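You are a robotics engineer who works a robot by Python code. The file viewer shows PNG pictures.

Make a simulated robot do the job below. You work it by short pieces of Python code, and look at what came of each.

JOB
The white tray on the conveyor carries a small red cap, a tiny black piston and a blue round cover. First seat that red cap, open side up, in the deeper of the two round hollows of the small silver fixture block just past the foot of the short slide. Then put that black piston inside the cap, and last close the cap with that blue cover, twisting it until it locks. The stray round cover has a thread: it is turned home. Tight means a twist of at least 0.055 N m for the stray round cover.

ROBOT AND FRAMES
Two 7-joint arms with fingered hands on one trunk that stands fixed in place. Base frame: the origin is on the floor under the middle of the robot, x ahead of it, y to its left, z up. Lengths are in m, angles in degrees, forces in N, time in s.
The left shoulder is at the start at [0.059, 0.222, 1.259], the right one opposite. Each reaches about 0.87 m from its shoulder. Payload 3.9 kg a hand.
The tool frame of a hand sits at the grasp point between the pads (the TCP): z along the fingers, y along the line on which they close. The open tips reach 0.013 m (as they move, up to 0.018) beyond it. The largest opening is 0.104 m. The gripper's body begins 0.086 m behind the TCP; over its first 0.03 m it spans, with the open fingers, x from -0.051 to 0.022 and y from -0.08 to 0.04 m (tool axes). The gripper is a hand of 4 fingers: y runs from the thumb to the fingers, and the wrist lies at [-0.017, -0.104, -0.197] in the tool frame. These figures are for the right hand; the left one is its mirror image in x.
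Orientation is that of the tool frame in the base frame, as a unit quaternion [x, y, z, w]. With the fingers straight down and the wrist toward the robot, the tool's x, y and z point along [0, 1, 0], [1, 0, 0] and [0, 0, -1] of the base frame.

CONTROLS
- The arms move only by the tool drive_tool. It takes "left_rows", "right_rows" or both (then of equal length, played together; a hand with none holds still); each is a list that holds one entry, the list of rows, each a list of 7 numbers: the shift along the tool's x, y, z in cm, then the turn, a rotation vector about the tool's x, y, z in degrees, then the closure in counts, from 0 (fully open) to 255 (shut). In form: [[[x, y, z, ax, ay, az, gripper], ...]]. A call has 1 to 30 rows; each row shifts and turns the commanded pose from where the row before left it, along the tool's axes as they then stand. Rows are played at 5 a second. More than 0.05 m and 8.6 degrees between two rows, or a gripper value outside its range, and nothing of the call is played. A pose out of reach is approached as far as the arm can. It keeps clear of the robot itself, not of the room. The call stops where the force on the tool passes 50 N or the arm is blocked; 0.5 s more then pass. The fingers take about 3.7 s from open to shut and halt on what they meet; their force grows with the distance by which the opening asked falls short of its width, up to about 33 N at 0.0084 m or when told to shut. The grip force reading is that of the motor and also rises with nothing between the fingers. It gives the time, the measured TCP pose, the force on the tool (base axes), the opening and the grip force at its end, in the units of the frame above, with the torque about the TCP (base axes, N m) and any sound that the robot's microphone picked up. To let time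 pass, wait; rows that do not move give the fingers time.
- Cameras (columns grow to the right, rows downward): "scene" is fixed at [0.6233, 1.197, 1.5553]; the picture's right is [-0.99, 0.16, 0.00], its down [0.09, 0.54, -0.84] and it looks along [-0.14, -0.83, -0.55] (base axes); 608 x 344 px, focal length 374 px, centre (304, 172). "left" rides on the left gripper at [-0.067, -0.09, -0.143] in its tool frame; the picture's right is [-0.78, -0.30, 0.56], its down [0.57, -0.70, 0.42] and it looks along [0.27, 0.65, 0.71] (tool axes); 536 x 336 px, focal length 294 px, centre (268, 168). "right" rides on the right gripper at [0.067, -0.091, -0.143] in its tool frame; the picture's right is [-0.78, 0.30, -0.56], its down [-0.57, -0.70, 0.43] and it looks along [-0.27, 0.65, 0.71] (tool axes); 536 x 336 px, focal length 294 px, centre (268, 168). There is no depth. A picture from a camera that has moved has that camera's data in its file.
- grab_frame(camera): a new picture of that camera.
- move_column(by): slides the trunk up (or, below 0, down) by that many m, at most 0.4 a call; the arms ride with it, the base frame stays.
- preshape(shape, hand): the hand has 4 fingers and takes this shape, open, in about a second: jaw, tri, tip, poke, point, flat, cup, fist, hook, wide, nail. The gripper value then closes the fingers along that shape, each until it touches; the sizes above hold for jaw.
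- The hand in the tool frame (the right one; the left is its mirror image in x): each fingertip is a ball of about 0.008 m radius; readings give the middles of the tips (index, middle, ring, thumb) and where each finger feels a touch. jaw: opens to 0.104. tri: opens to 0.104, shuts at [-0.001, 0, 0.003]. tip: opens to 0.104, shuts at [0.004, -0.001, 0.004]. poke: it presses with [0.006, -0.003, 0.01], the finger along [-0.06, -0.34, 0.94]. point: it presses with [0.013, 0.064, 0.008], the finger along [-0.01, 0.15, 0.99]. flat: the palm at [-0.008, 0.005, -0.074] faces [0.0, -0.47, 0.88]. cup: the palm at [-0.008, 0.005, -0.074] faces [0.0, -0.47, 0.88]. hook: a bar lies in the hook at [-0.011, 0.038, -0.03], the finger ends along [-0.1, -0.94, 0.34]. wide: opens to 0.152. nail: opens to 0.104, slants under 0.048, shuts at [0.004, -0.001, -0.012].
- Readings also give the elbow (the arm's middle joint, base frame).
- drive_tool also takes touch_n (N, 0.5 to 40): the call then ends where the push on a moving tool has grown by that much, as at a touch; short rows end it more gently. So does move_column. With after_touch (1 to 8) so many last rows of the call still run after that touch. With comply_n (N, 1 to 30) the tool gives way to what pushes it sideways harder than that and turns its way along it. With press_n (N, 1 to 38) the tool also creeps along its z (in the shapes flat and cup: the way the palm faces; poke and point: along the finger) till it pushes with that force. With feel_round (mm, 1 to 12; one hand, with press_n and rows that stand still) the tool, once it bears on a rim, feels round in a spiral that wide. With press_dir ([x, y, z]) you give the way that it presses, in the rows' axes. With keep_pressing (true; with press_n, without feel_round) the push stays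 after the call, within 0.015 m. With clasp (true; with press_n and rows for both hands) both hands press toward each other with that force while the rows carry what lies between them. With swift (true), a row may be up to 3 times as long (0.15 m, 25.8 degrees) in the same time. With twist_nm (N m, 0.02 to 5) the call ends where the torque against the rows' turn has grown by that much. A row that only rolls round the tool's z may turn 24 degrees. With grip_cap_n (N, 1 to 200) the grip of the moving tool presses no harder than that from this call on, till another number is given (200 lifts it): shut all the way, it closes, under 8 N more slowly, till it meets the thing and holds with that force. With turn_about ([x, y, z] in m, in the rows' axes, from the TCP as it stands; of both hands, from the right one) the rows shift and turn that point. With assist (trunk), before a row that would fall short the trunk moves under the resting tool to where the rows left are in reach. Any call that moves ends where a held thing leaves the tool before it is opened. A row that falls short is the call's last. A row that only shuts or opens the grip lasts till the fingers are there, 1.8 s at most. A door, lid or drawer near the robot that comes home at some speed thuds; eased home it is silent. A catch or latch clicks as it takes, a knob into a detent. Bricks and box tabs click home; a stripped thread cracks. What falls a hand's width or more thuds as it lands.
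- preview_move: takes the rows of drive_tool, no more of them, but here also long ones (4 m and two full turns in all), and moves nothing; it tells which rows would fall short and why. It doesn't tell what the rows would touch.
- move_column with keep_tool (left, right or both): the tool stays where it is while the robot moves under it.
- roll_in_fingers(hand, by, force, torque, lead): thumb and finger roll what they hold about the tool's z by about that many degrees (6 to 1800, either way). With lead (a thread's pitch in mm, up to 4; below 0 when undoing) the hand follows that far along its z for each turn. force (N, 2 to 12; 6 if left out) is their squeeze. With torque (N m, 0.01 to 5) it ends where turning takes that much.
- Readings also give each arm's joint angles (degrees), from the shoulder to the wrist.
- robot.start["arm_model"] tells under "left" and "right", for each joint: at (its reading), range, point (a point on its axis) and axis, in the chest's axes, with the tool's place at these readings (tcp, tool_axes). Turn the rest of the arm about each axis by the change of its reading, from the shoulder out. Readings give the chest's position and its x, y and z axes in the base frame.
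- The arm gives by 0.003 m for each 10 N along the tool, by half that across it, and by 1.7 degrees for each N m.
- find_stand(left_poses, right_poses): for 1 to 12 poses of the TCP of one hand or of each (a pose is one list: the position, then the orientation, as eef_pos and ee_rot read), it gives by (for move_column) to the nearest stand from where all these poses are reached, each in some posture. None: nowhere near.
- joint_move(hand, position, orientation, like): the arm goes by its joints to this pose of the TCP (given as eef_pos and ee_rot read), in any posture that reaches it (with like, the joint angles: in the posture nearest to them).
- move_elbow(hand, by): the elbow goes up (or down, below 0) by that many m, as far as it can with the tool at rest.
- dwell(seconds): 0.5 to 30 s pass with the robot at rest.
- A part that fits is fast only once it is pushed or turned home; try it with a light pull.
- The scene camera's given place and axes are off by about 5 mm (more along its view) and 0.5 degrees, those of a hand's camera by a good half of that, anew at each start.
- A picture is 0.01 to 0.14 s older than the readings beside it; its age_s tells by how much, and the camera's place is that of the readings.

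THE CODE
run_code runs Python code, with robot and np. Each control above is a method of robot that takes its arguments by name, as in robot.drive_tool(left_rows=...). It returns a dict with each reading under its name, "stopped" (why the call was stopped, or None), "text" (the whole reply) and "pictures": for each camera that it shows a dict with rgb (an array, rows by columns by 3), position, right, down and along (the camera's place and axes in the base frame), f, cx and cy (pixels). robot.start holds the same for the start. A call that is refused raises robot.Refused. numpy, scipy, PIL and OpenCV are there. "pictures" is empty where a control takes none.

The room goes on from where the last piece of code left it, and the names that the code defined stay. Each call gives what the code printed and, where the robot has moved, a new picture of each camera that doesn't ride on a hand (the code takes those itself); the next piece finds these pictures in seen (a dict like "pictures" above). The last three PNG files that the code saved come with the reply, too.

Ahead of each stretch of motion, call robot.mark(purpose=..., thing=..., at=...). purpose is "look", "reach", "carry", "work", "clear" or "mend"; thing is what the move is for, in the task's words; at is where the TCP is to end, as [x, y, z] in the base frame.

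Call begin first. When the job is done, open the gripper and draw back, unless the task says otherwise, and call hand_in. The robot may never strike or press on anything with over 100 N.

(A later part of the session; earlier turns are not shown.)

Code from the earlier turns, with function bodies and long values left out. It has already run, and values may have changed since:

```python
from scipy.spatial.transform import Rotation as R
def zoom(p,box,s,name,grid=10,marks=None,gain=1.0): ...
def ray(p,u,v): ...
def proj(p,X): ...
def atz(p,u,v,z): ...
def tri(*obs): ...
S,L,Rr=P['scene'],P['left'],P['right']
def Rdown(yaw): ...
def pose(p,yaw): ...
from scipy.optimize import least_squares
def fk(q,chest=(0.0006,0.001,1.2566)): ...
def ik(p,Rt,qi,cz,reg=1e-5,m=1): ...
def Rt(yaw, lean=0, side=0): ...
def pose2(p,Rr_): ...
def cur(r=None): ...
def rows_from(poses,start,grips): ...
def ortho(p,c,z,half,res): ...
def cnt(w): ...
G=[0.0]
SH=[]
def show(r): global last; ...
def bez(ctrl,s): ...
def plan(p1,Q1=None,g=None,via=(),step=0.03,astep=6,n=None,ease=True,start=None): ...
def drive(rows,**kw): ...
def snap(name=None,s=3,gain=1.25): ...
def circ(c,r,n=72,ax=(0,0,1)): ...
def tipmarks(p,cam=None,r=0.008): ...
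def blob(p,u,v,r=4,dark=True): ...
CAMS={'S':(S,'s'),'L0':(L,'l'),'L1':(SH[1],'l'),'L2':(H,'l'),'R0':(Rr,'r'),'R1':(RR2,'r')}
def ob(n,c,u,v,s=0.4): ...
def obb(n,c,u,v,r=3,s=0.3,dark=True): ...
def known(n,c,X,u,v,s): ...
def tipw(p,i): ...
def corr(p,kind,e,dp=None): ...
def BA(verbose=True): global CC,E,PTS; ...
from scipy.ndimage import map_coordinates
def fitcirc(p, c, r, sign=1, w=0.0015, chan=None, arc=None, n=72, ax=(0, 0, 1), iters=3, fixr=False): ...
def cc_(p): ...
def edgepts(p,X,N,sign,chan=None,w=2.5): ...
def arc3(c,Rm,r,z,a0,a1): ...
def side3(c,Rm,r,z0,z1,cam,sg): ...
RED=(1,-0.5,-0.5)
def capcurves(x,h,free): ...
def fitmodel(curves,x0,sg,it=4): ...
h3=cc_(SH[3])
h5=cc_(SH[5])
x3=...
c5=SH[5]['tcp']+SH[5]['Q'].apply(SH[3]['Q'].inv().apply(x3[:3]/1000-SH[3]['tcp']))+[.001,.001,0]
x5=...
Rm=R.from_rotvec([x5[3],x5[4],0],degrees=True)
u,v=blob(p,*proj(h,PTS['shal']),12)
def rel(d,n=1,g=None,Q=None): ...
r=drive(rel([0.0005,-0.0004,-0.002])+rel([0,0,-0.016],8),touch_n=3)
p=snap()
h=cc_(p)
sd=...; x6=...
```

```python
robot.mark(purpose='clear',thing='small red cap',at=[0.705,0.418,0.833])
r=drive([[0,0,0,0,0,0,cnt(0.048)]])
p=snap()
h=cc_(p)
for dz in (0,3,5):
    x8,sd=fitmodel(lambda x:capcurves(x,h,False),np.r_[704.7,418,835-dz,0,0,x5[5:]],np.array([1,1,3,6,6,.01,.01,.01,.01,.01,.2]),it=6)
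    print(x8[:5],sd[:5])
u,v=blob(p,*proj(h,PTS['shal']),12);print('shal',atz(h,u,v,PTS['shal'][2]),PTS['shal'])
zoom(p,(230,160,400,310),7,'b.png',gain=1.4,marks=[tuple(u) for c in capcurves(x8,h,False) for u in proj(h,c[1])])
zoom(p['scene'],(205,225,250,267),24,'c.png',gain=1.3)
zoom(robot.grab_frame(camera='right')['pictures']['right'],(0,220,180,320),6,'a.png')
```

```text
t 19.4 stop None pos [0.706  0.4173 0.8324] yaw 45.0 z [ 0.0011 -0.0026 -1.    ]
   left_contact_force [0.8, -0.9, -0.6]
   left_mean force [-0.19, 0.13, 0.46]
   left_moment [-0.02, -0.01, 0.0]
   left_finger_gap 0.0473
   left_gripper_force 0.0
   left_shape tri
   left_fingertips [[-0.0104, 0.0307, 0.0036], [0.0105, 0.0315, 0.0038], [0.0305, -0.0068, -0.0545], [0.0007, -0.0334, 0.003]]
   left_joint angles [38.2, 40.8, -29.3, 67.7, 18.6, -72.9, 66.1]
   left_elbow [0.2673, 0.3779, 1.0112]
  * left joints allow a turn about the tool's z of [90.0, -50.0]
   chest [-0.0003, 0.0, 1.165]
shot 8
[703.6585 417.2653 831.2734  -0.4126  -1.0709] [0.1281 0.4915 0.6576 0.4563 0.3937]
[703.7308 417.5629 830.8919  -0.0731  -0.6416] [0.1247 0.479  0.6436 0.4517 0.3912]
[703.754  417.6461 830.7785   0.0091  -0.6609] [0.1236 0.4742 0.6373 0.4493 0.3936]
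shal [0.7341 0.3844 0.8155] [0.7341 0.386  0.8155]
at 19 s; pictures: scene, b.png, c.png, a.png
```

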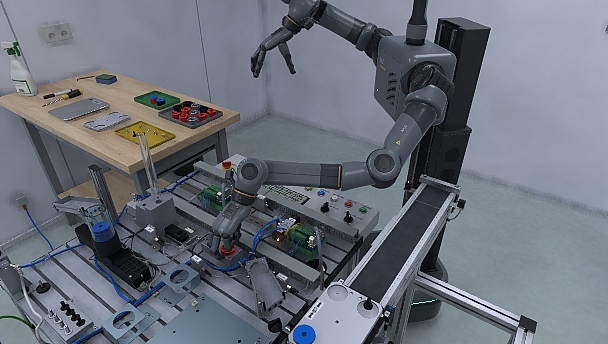

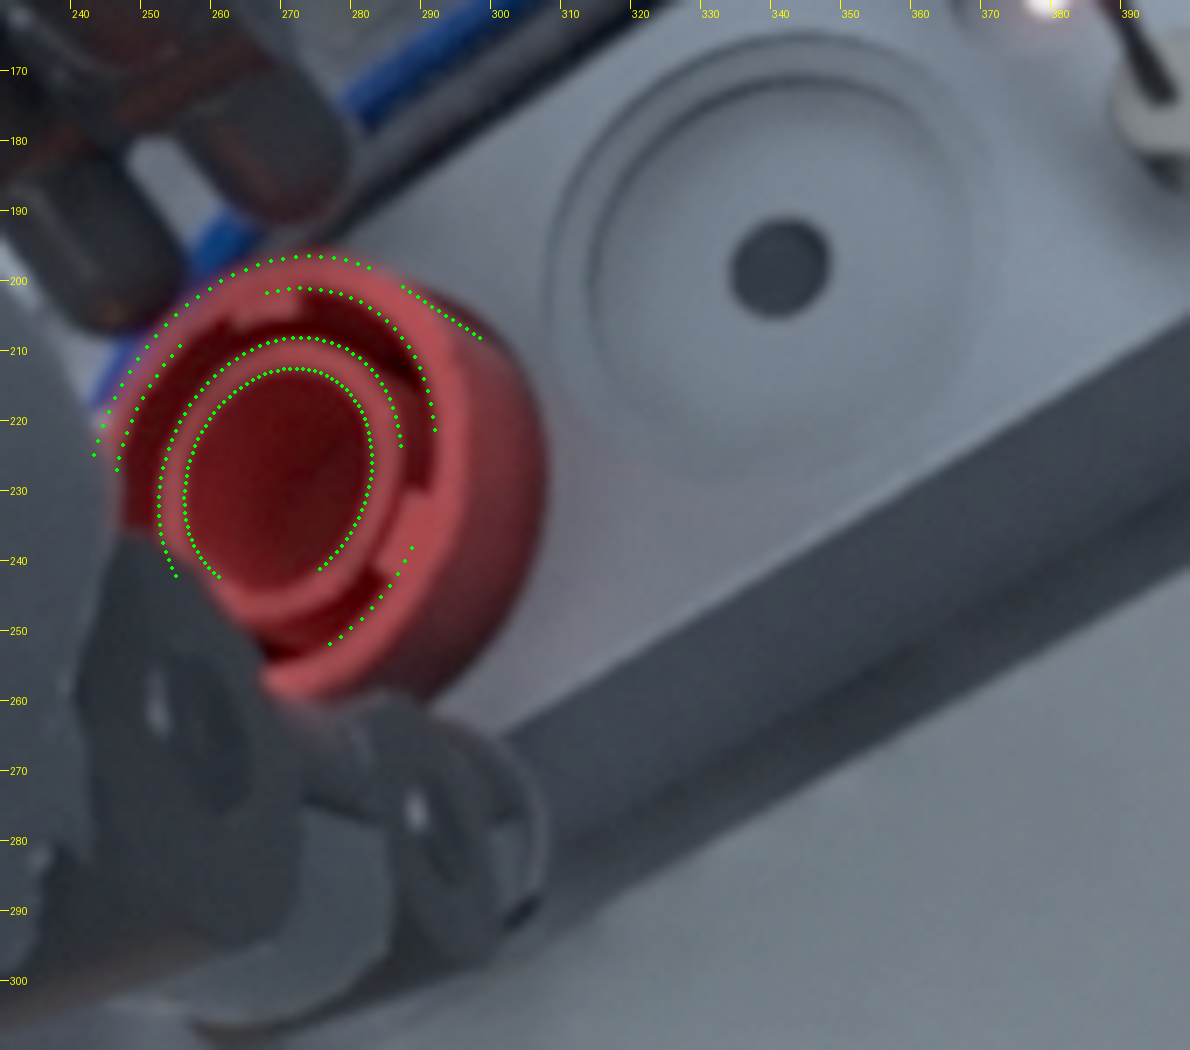

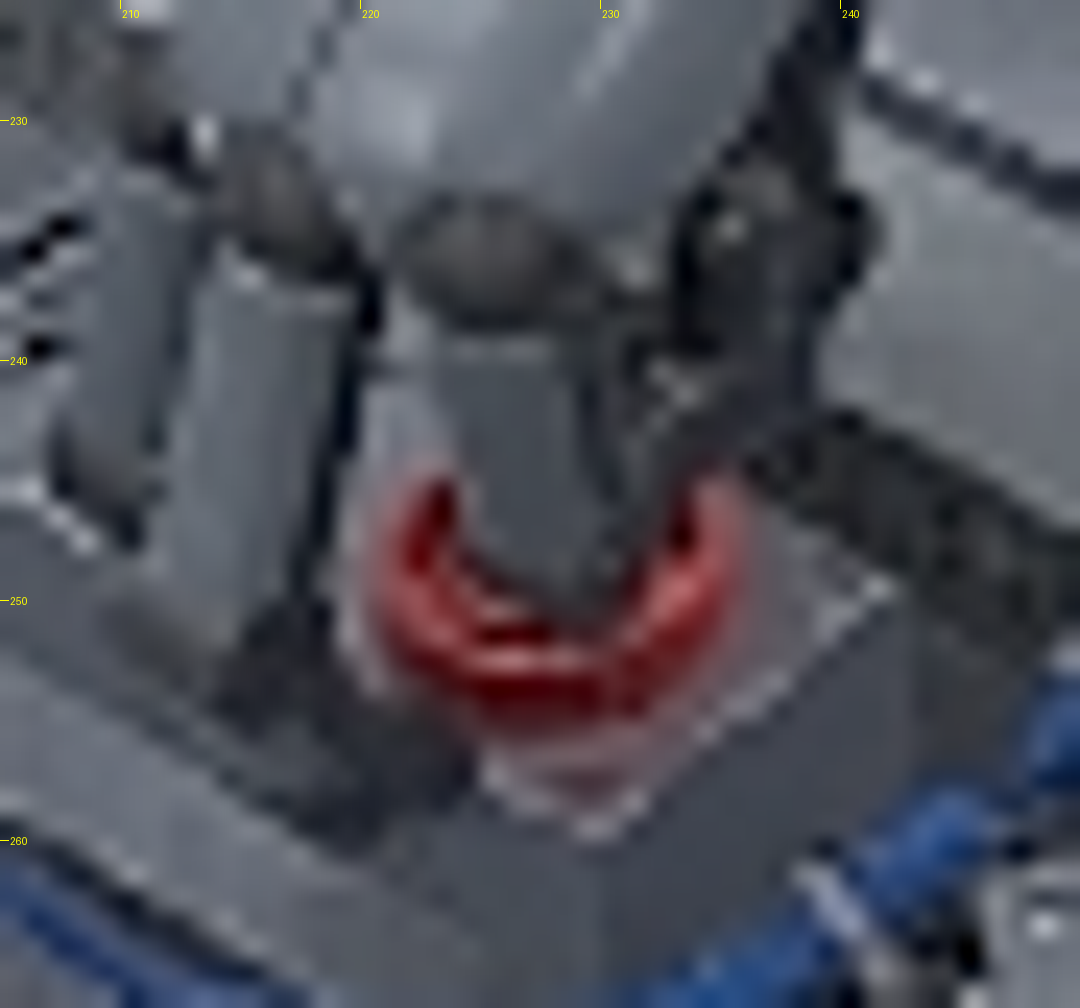

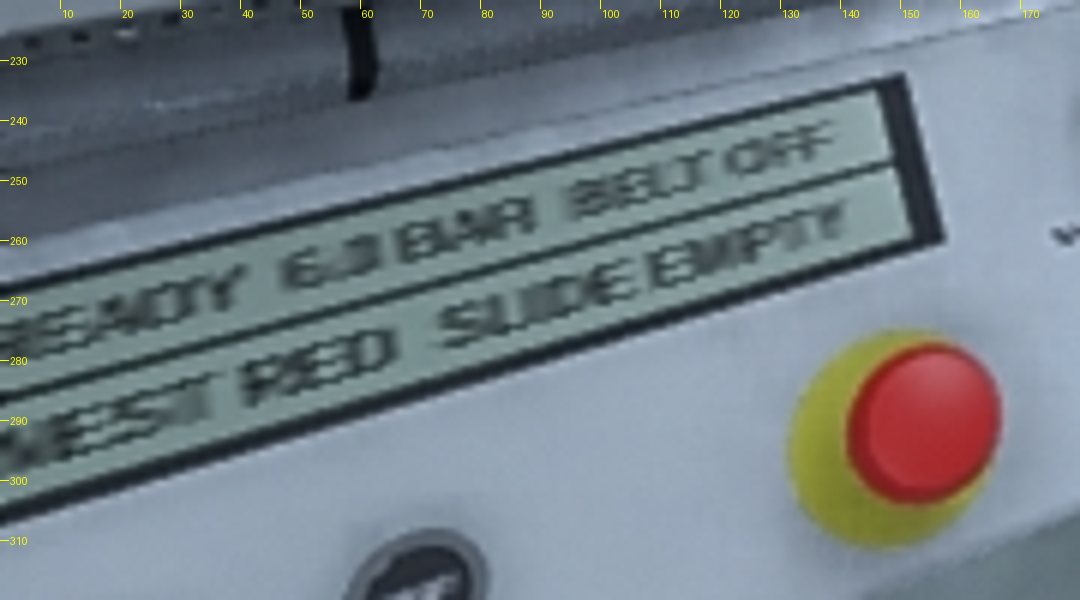

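```python
robot.mark(purpose='clear',thing='small red cap',at=[0.70,0.424,0.895])
p0=cur()[0]
r=drive(plan((0.70,0.424,0.895),via=[p0+[0,0,0.04]],step=0.02))
snap()
robot.mark(purpose='reach',thing='tiny black piston',at=[0.421,0.752,0.966])
show(robot.preshape(shape='tip',hand='left'));G[0]=0
rows=plan((0.421,0.752,1.005),Rt(55),cnt(0.030),via=[(0.68,0.445,1.03),(0.45,0.72,1.09),(0.421,0.752,1.06)],step=0.035)
print(len(rows),robot.preview_move(left_rows=[rows])['text'])
r=drive(rows)
p=snap('a.png')
h=cc_(p)
zoom(p,(230,170,360,310),8,'b.png',gain=1.6,marks=[tuple(proj(h,PTS[k])) for k in ('ptop','pdisc')]+tipmarks(p,h))
zoom(SH[9],(260,180,400,300),9,'c.png',gain=1.3)
```

```text
t 20.8 stop None pos [0.6967 0.4229 0.8943] yaw 45.0 z [ 0.0011 -0.0026 -1.    ]
   left_contact_force [-0.9, -0.4, 0.1]
   left_moment [0.01, 0.01, -0.02]
   left_finger_gap 0.0472
   left_gripper_force 0.1
   left_shape tri
   left_fingertips [[-0.0104, 0.0307, 0.0036], [0.0105, 0.0315, 0.0038], [0.0296, -0.0073, -0.0545], [0.0007, -0.0334, 0.003]]
   left_joint angles [38.7, 44.3, -25.0, 75.3, 21.0, -80.8, 63.2]
   left_elbow [0.2663, 0.3959, 1.0267]
  * left joints allow a turn about the tool's z of [100.0, -60.0]
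   chest [-0.0004, 0.0, 1.165]
shot 9
t 21.7 stop None pos [0.6969 0.4232 0.8948] yaw 45.0 z [ 0.0011 -0.0026 -1.    ]
   left_contact_force [0.2, 1.2, -0.9]
   left_moment [0.02, 0.01, 0.02]
   left_finger_gap 0.0915
   left_gripper_force 0.0
   left_shape tip
   left_fingertips [[-0.0126, 0.0585, 0.0037], [0.0111, -0.0029, -0.0437], [0.0296, -0.0073, -0.0545], [0.0006, -0.0602, 0.0015]]
   left_joint angles [38.8, 44.3, -25.0, 75.3, 21.1, -80.8, 63.1]
   left_elbow [0.2695, 0.3916, 1.0293]
   chest [-0.0003, 0.0, 1.165]
22 every row is in reach
left fingertips at the last pose, as now bent (base frame): [[0.466, 0.793, 1.004], [0.413, 0.756, 1.051], [0.395, 0.764, 1.061], [0.389, 0.703, 1.006]]
t 26.7 stop None pos [0.424  0.7519 1.005 ] yaw 54.5 z [-0.0001  0.0063 -1.    ]
   left_contact_force [0.0, -0.4, -0.8]
   left_moment [0.01, 0.04, -0.02]
   left_finger_gap 0.031
   left_gripper_force 0.1
   left_shape tip
   left_fingertips [[-0.0086, 0.0198, 0.0045], [0.0117, -0.0031, -0.046], [0.0296, -0.0073, -0.0545], [-0.0011, -0.0249, 0.003]]
   left_joint angles [-1.8, 64.6, 32.0, 85.0, 38.8, -82.9, 31.1]
   left_elbow [0.0859, 0.4913, 1.0549]
  * left joints allow a turn about the tool's z of [80.0, -100.0]
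   chest [-0.0003, 0.0001, 1.1652]
shot 10
at 27 s; pictures: scene, a.png, b.png, c.png
```

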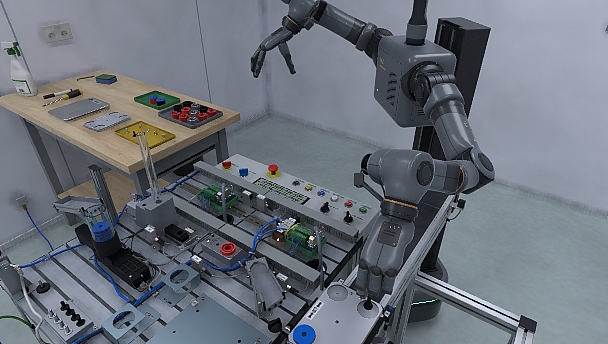

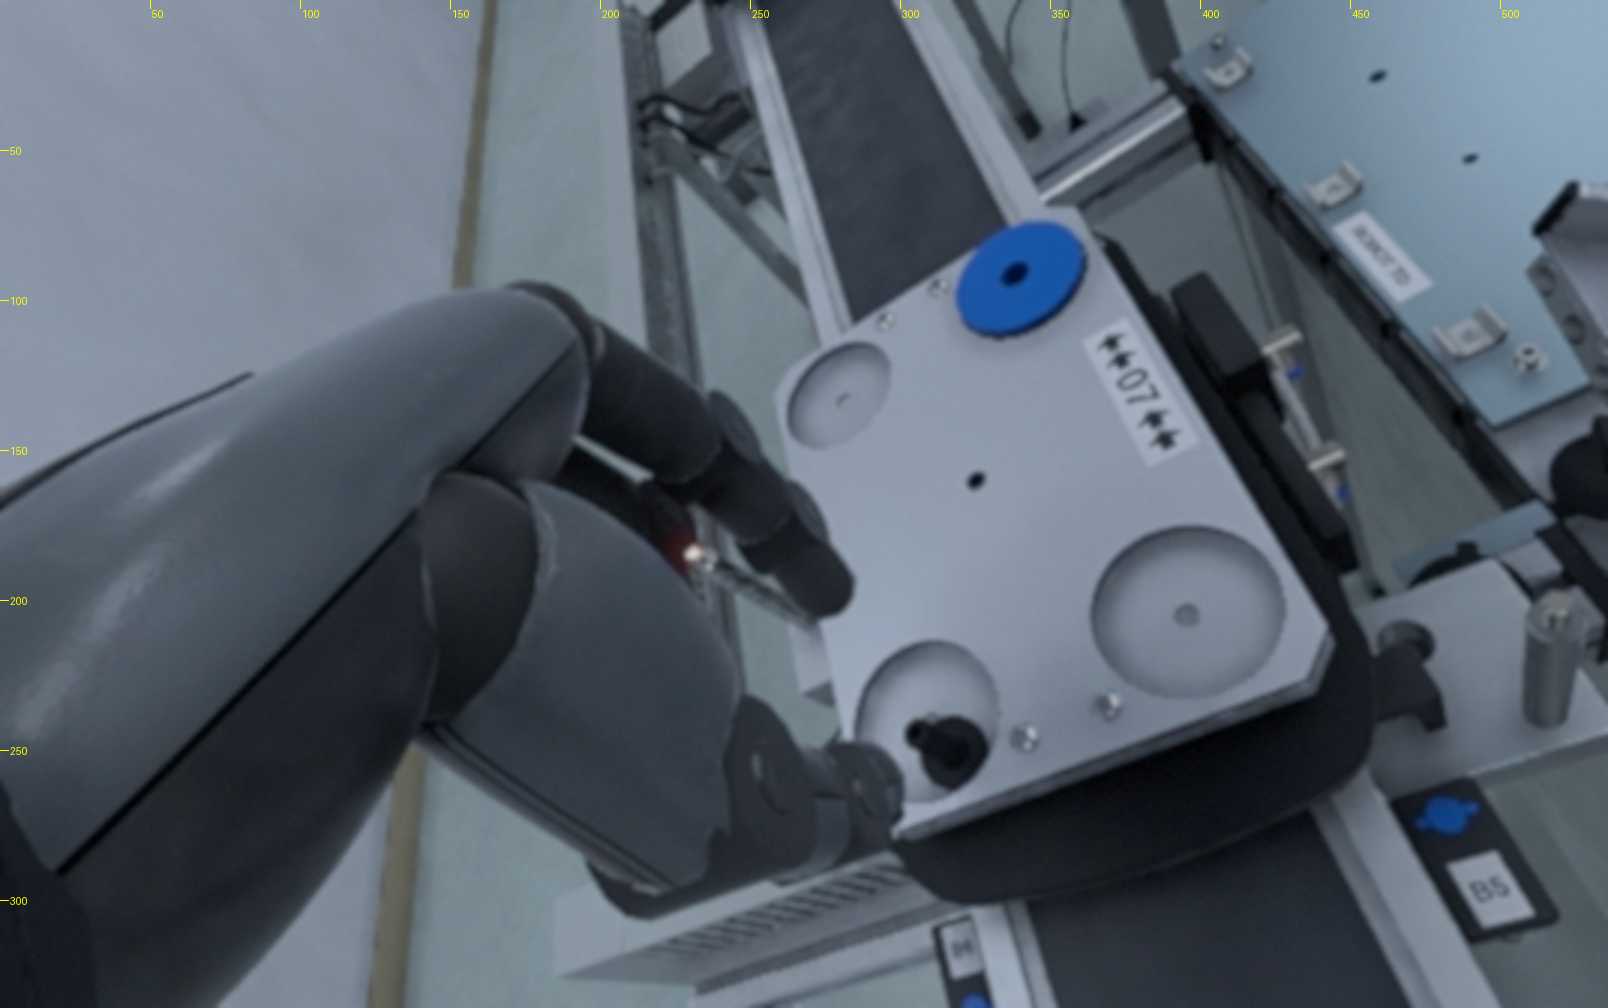

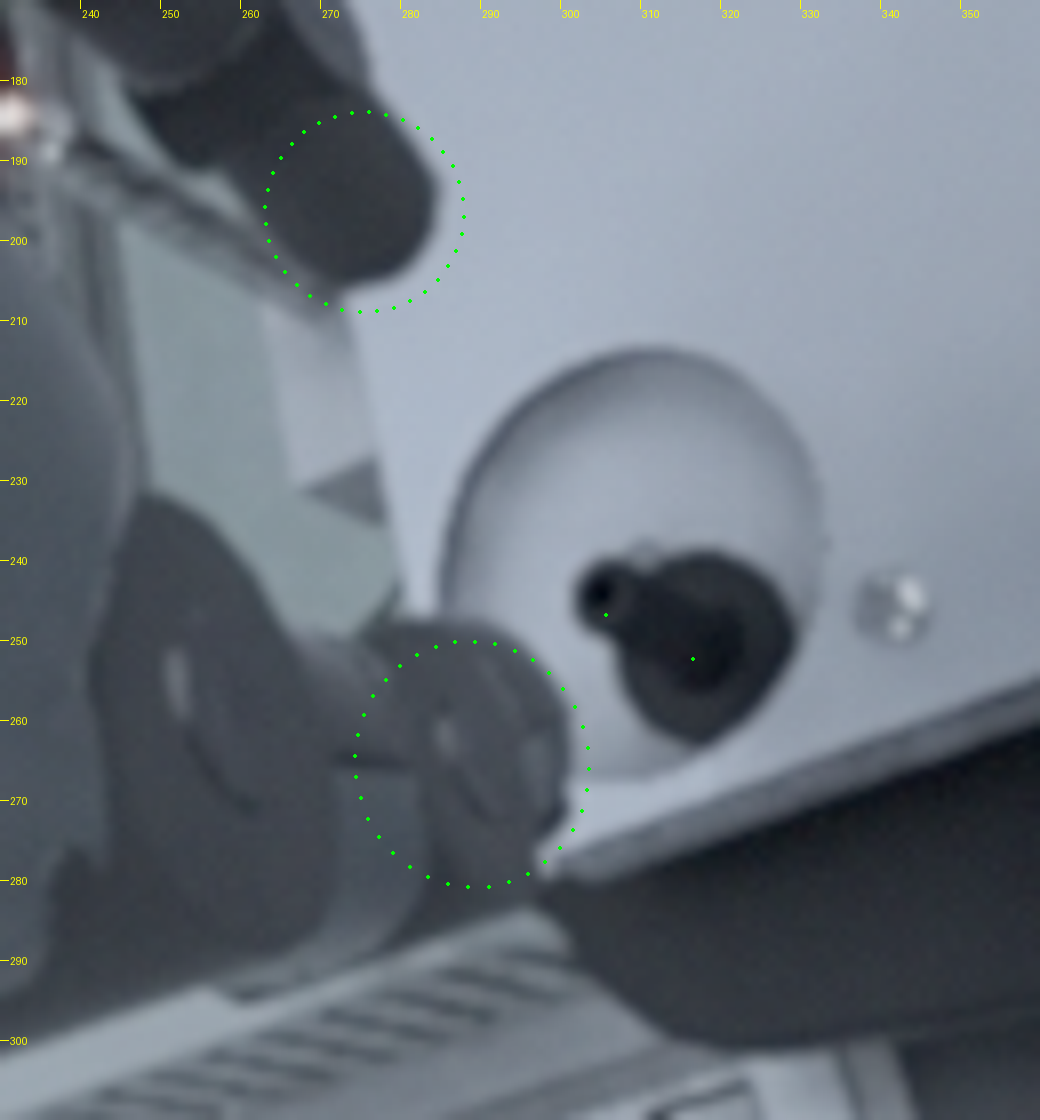

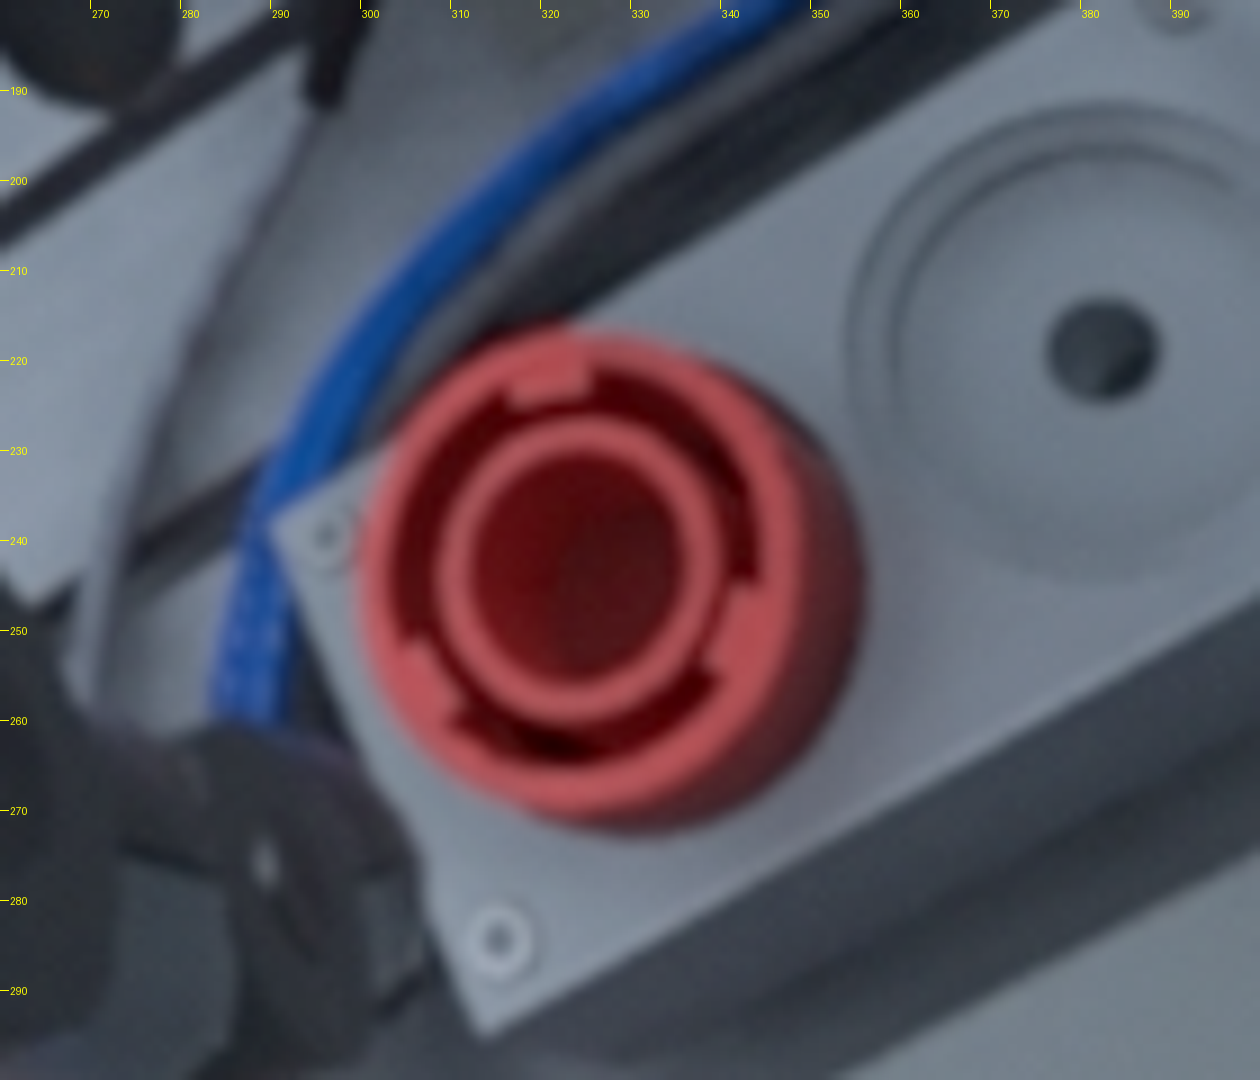

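```python
CT=np.mean([p['Q'].inv().apply(p['position']-p['tcp']) for p in SH],0)
CR=R.concatenate([p['Q'].inv()*R.from_matrix(np.stack([p['right'],p['down'],p['along']],1)) for p in SH]).mean()
print(CT,np.std([p['Q'].inv().apply(p['position']-p['tcp']) for p in SH],0))
def tcp_of(h):
    # true tool pose from a corrected camera
    Bc=R.from_matrix(np.stack([h['right'],h['down'],h['along']],1))
    B=Bc*R.from_rotvec(E['l'][3:]).inv(); pos=h['position']-B.apply(E['l'][:3])
    Q=B*CR.inv(); return pos-Q.apply(CT),Q
def fuse(p):
    # mean of the two noisy pose readings
    o=dict(p);B=R.concatenate([p['Q']*CR,R.from_matrix(np.stack([p['right'],p['down'],p['along']],1))]).mean().as_matrix()
    o['position']=(p['position']+p['tcp']+p['Q'].apply(CT))/2;o['right'],o['down'],o['along']=B.T;return o
for k in (0,1,2,3,5,9,10): CAMS['L%d'%k]=(fuse(SH[k]),'l')
obb('th','L10',976/3,480/3,6);obb('cover','L10',1015/3,273/3,7);obb('p3','L10',1470/3,158/3,4);obb('p4','L10',1378/3,76/3,4)
ob('ptop','L10',230+602/8,170+593/8,.4);ob('pdisc','L10',230+700/8,170+648/8,.8)
ob('pk','L10',1187/3,615/3,.5);ob('pk','S',280+688/12,260+412/12,.7)
obb('shal','L9',260+1103/9,180+350/9,10);ob('c1','L9',260+268/9,180+518/9,.6);ob('c2','L9',260+484/9,180+1040/9,.6)
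h=cc_(CAMS['L9'][0]);c=np.array([0.704,0.418,0.829]);c=(fitcirc(h,c,0.0098,1,w=.002)[0]+fitcirc(h,c,0.0126,-1,w=.002)[0])/2;print(c)
ob('cap2','L9',*proj(h,c),.25)
s2=corr(SH[10]['scene'],'s',E);c2_,r_,e_=fitcirc(s2,c,0.009,1,w=.003);print(c2_,r_,e_)
ob('cap2','S',*proj(s2,c2_),.4)
BA()
h=CC['L10'];T,Q=tcp_of(h);print('tcp',T,cur()[0])
for z in (0.963,0.965,0.967): print(z,atz(h,230+602/8,170+593/8,z),atz(CC['S'],280+1066/12,260+466/12,z))
def pmarks(cam,c,zb=0.9455):
    return [tuple(x) for r_,z in((0.003,c[2]),(0.008,zb),(0.008,zb+0.004)) for x in proj(cam,circ((c[0],c[1],z),r_,30))]
zoom(SH[10],(290,225,340,275),20,'b.png',gain=2,marks=pmarks(h,PTS['ptop']))
zoom(S,(352,290,384,322),30,'c.png',gain=2,marks=pmarks(CC['S'],PTS['ptop']))
zoom(SH[10],(305,60,375,125),16,'a.png',gain=1.6)
```

```text
[-0.066  -0.0907 -0.1427] [0.0006 0.0011 0.0005]
[0.704  0.4203 0.829 ]
[0.7041 0.4186 0.829 ] 0.00899 0.178
s [-1.7737 -0.9604  5.249 ] [0.5029 0.1935 0.2177]
l [0.2346 0.4052 1.5753] [0.0713 0.1404 0.1697]
r [-1.6546 -0.1284  0.8235] [-0.1793 -0.1754  0.218 ]
blk [0.8451 0.3154 0.8118] [1.6 1.  2.1]
c1 [0.7011 0.4564 0.8201] [0.8 1.2 1.7]
c2 [0.6657 0.4208 0.8191] [0.7 1.1 1.6]
cap [0.4752 0.7111 0.9676] [0.5 1.  1.3]
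cap2 [0.7038 0.4195 0.83  ] [0.6 1.1 1.5]
cover [0.5566 0.7931 0.953 ] [0.6 1.2 1.3]
deep [0.7045 0.4184 0.807 ] [0.7 1.  1.3]
estop [ 0.5393 -0.0129  0.808 ] [1.9 2.4 4.5]
h4 [0.9414 0.2582 0.8841] [8.2 3.2 7.7]
h5 [0.908  0.2241 0.8836] [7.8 2.7 7.8]
lab [0.642  0.1792 0.8368] [1.4 1.2 2.4]
p1 [0.7786 0.5877 0.7982] [1.1 1.2 1.8]
p2 [0.8263 0.6361 0.7983] [1.2 1.2 1.8]
p3 [0.7307 0.7322 0.7977] [2.6 1.6 3.3]
p4 [0.779  0.7805 0.7973] [3.6 2.2 3.9]
pdisc [0.4234 0.7494 0.9458] [0.6 1.1 1.6]
pk [0.4754 0.7117 0.9442] [0.7 1.1 1.9]
ptop [0.4239 0.7492 0.9652] [0.5 1.2 1.7]
rim [0.7045 0.4185 0.8198] [0.7 1.  1.4]
shal [0.734  0.3861 0.8159] [0.7 0.9 1.4]
th [0.4921 0.776  0.9488] [0.5 1.1 1.4]
tcp [0.4239 0.7527 1.0051] [0.424  0.7519 1.005 ]
0.963 [0.4239 0.7506 0.963 ] [0.4233 0.747  0.963 ]
0.965 [0.424  0.7494 0.965 ] [0.424  0.7485 0.965 ]
0.967 [0.424  0.7481 0.967 ] [0.4247 0.75   0.967 ]
at 27 s; pictures: b.png, c.png, a.png
```

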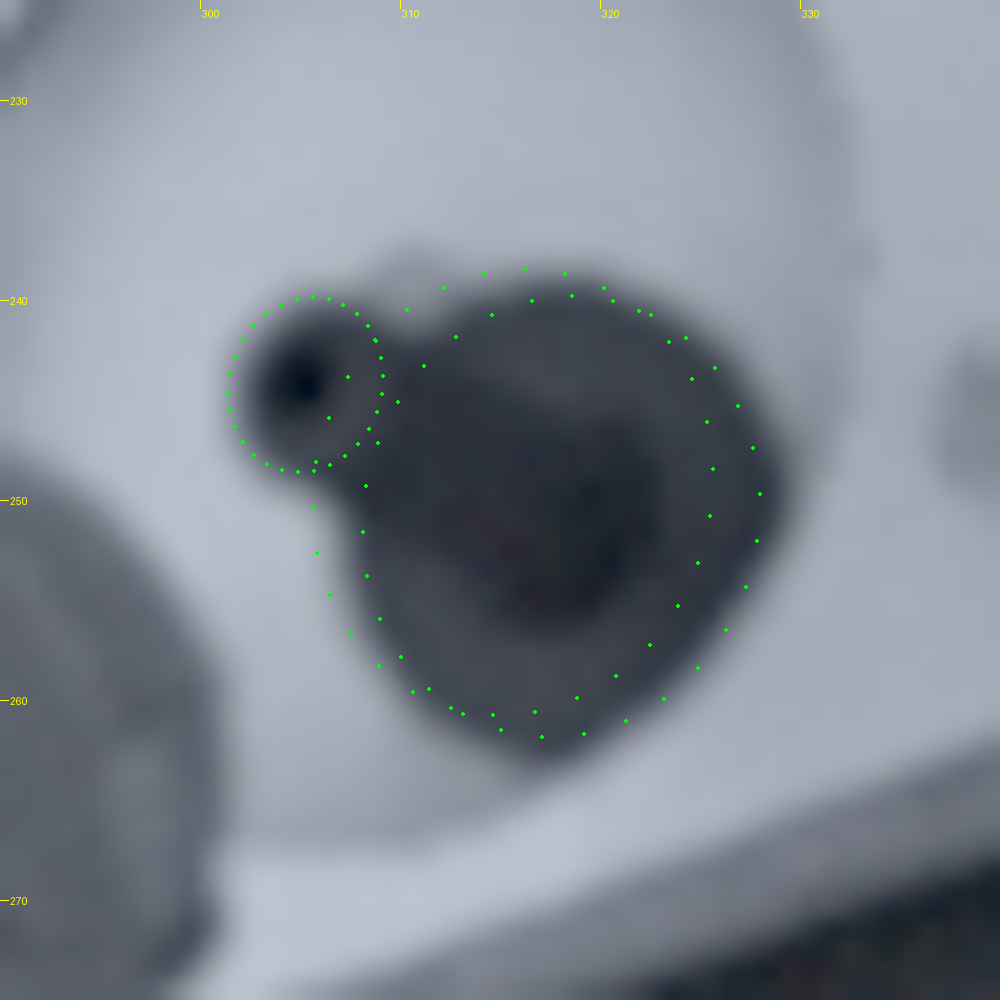

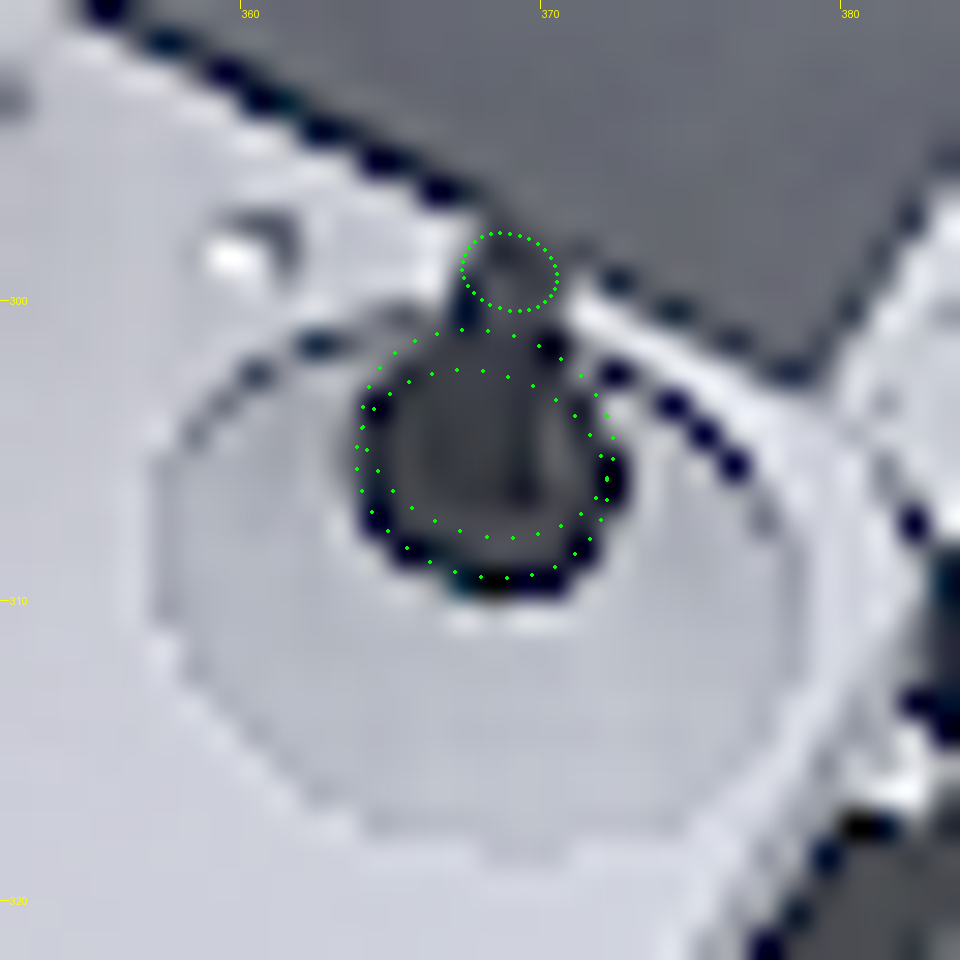

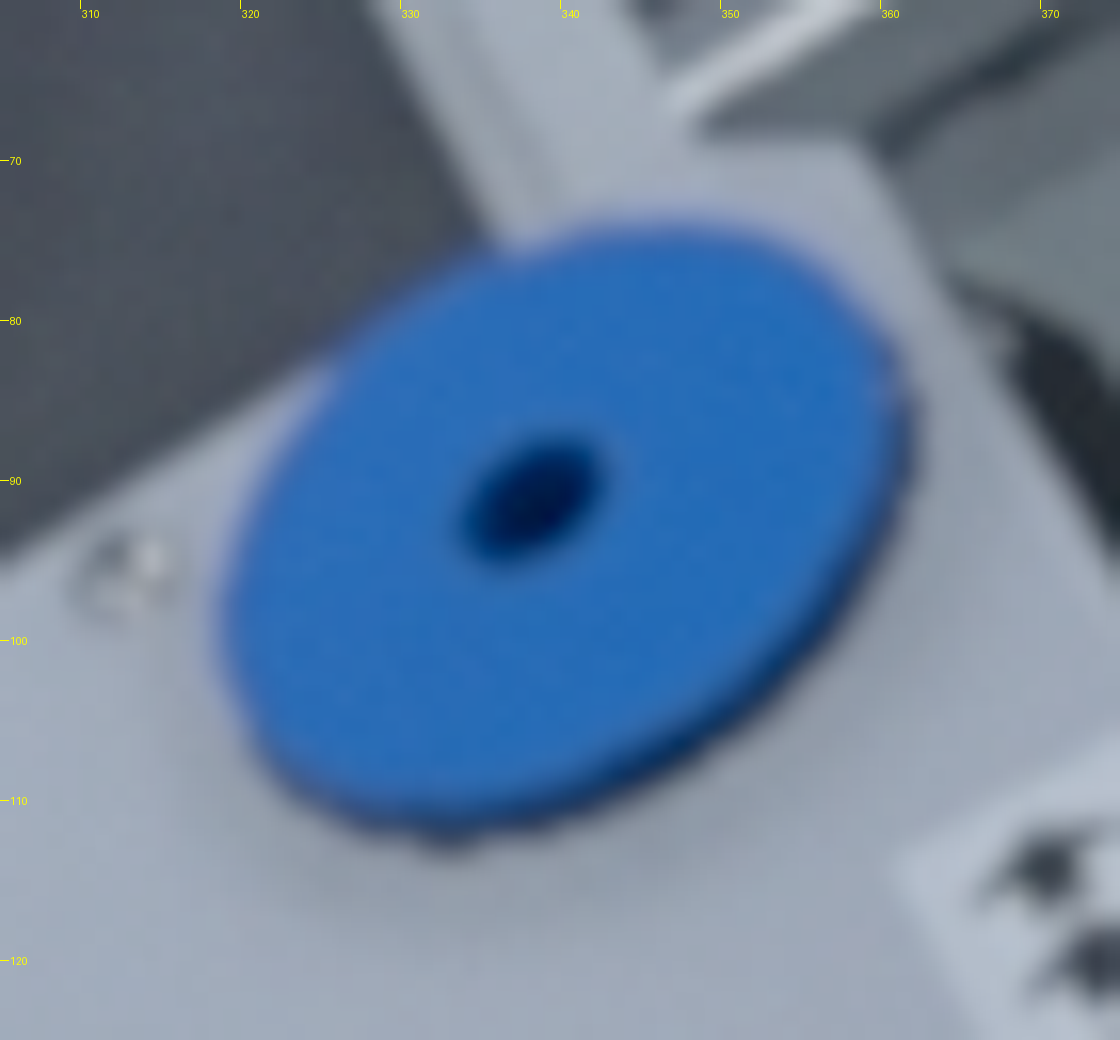

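```python
rod=np.array([0.4238,0.7492,0.9652])
Qp=Rt(55)
tg=rod-Qp.apply([-0.004,-0.001,0]);tg[2]=0.9648
print(tg)
robot.mark(purpose='reach',thing='tiny black piston',at=list(map(float,tg)))
r=drive(plan(tg,Qp,cnt(0.016),via=[tg+[0,0,0.02]],step=0.013,start=(T,Q)))
p=snap()
def locate(p,feats,show_=True):
    h0=cc_(fuse(p))
    sg=np.r_[[.0007]*3,[np.radians(.12)]*3]
    z={'l':np.zeros(6)}
    uv=[blob(p,*proj(h0,X),r_) if np.isscalar(r_) else r_ for X,r_ in feats]
    def f(x):
        h=corr(h0,'l',z,x*sg)
        return np.r_[np.concatenate([(proj(h,X)-u)/0.35 for (X,_),u in zip(feats,uv)]),x]
    s=least_squares(f,np.zeros(6),loss='soft_l1');h=corr(h0,'l',z,s.x*sg)
    if show_: print('res',np.round(s.fun,1))
    return h,*tcp_of(h)
h,T,Q=locate(p,[(PTS['th'],6),(PTS['cover'],7)])
print(T,'rod in tool',Q.inv().apply(rod-T))
p2=dict(p);p2['tcp']=T;p2['Q']=Q
zoom(p,(240,180,320,280),11,'b.png',gain=2,marks=pmarks(h,rod)+[(*m,(255,255,0)) for m in tipmarks(p2,h,0.007)])
zoom(p,(240,180,320,280),11,'a.png',gain=2)
zoom(p['scene'],(330,160,510,344),6,'c.png',gain=1.4)
```

```text
[0.4211 0.7523 0.9648]
t 28.2 stop None pos [0.4204 0.7518 0.9659] yaw 55.1 z [-0.0031 -0.0032 -1.    ]
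   left_contact_force [-0.2, -0.8, -0.5]
   left_moment [0.03, -0.02, -0.02]
   left_finger_gap 0.018
   left_gripper_force 0.1
   left_shape tip
   left_fingertips [[-0.0079, 0.0154, 0.0039], [0.0104, -0.0044, -0.0459], [0.0296, -0.0073, -0.0545], [0.0001, -0.0172, 0.0031]]
   left_joint angles [-3.5, 61.1, 31.0, 84.9, 36.7, -79.5, 31.8]
   left_elbow [0.0811, 0.4806, 1.0375]
  * left joints allow a turn about the tool's z of [80.0, -100.0]
   chest [-0.0004, 0.0001, 1.1652]
shot 11
res [-0.   0.  -0.  -0.3 -0.1 -0.9 -0.3  0.6 -0.  -0.1]
[0.4205 0.7525 0.9665] rod in tool [-0.0046 -0.0008  0.0013]
at 28 s; pictures: scene, b.png, a.png, c.png
```

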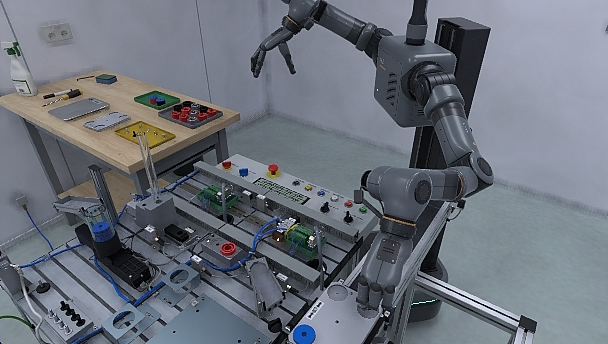

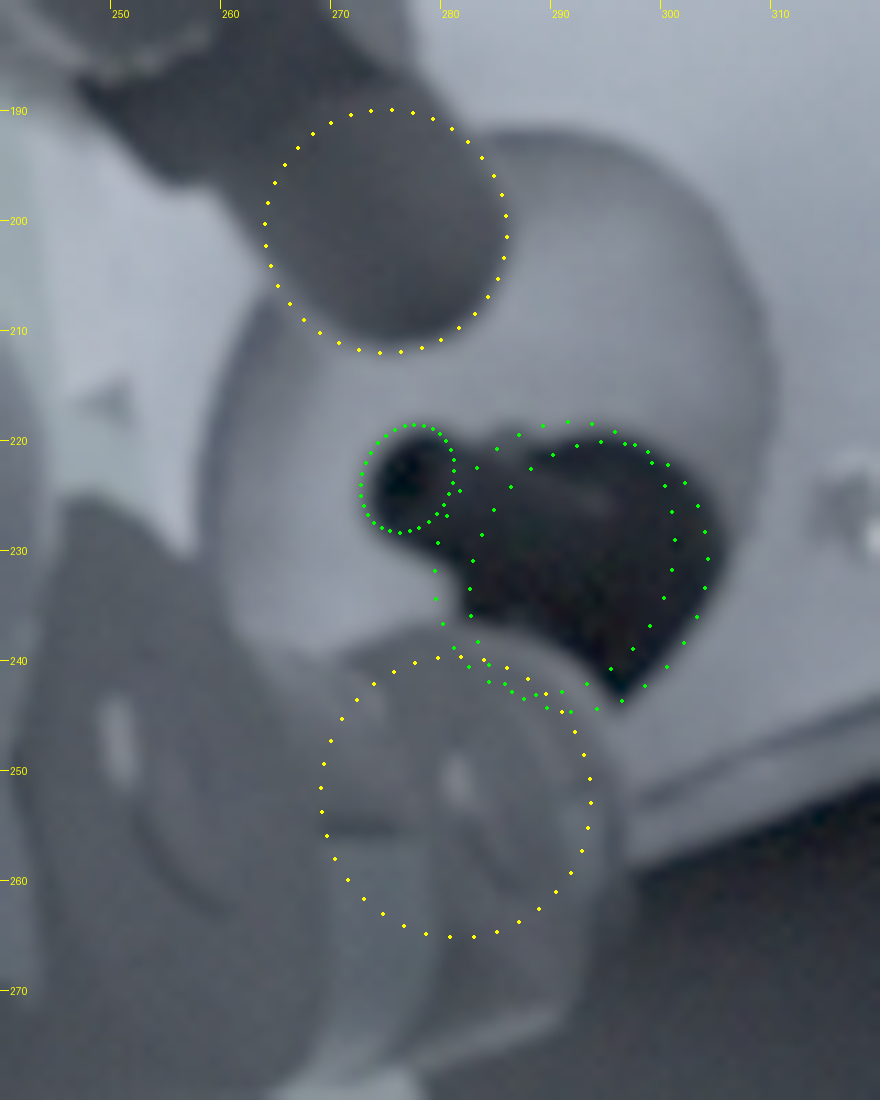

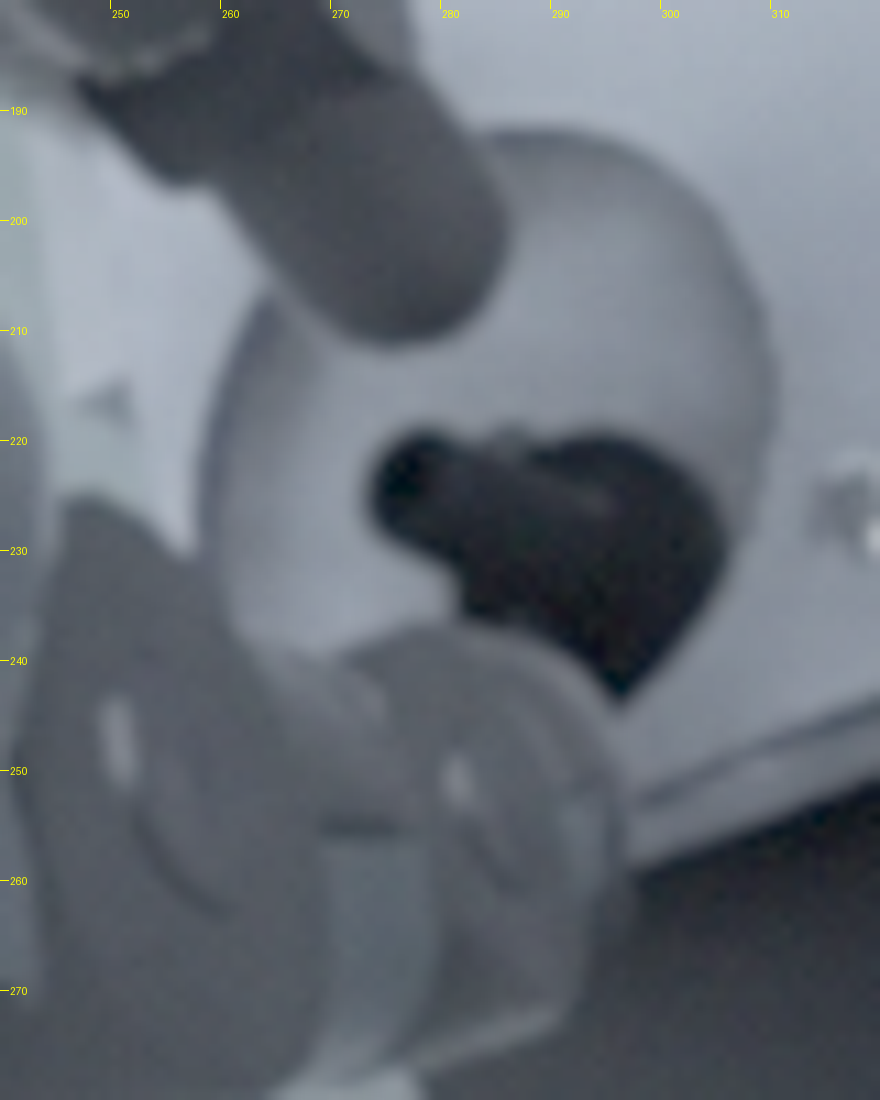

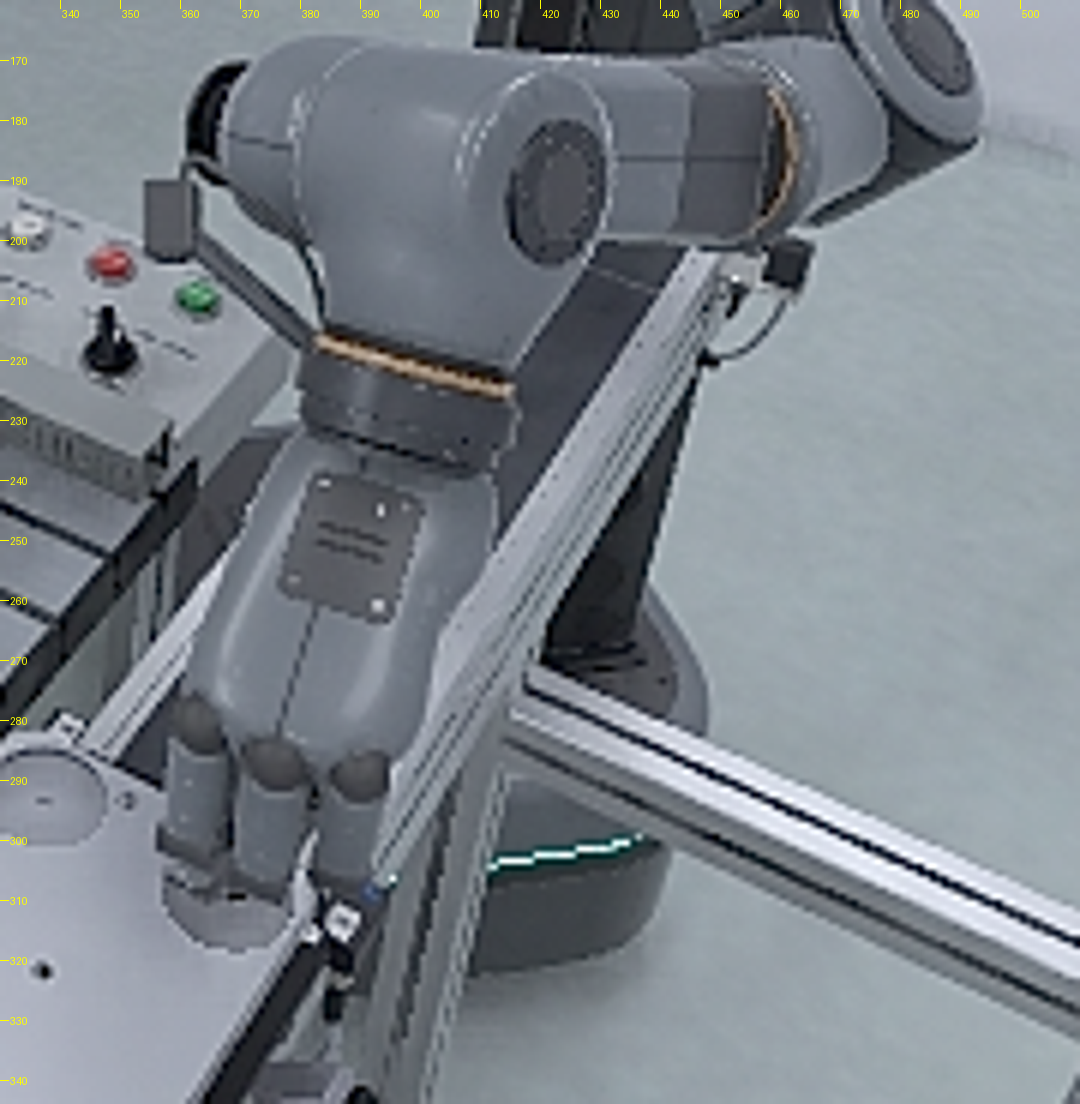

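```python
r=drive([[-0.07,0,0.2,0,0,0,G[0]],[0,0,0,0,0,0,255]],grip_cap_n=5)
p=snap()
h,T,Q=locate(p,[(PTS['th'],6),(PTS['cover'],7)])
print(T,'rod in tool',Q.inv().apply(rod-T))
zoom(p,(240,180,320,280),11,'b.png',gain=2,marks=pmarks(h,rod))
```

```text
t 29.7 stop None pos [0.4218 0.752  0.9639] yaw 55.0 z [-0.0031 -0.0032 -1.    ]
   left_contact_force [-0.1, -0.3, 0.7]
   left_moment [-0.03, -0.06, 0.01]
   left_finger_gap 0.0008
   left_gripper_force 2.7
   left_shape tip
   left_fingertips [[-0.0077, 0.0083, 0.0056], [0.0111, -0.0032, -0.0504], [0.0295, -0.007, -0.0582], [0.002, -0.0098, 0.0028]]
   left_touch [[-0.005, 0.0035, 0.0043], None, None, [-0.001, -0.004, 0.003]]
   left_joint angles [-3.5, 60.9, 30.7, 84.9, 36.5, -79.3, 31.9]
   left_elbow [0.0812, 0.4829, 1.0379]
  * left joints allow a turn about the tool's z of [80.0, -100.0]
   chest [-0.0004, 0.0, 1.1652]
shot 12
res [ 0.   0.4 -0.2 -0.3 -0.3  0.3 -0.1 -0.1 -0.2 -0.1]
[0.4219 0.7521 0.9642] rod in tool [-0.0032 -0.0014 -0.001 ]
at 30 s; pictures: scene, b.png
```

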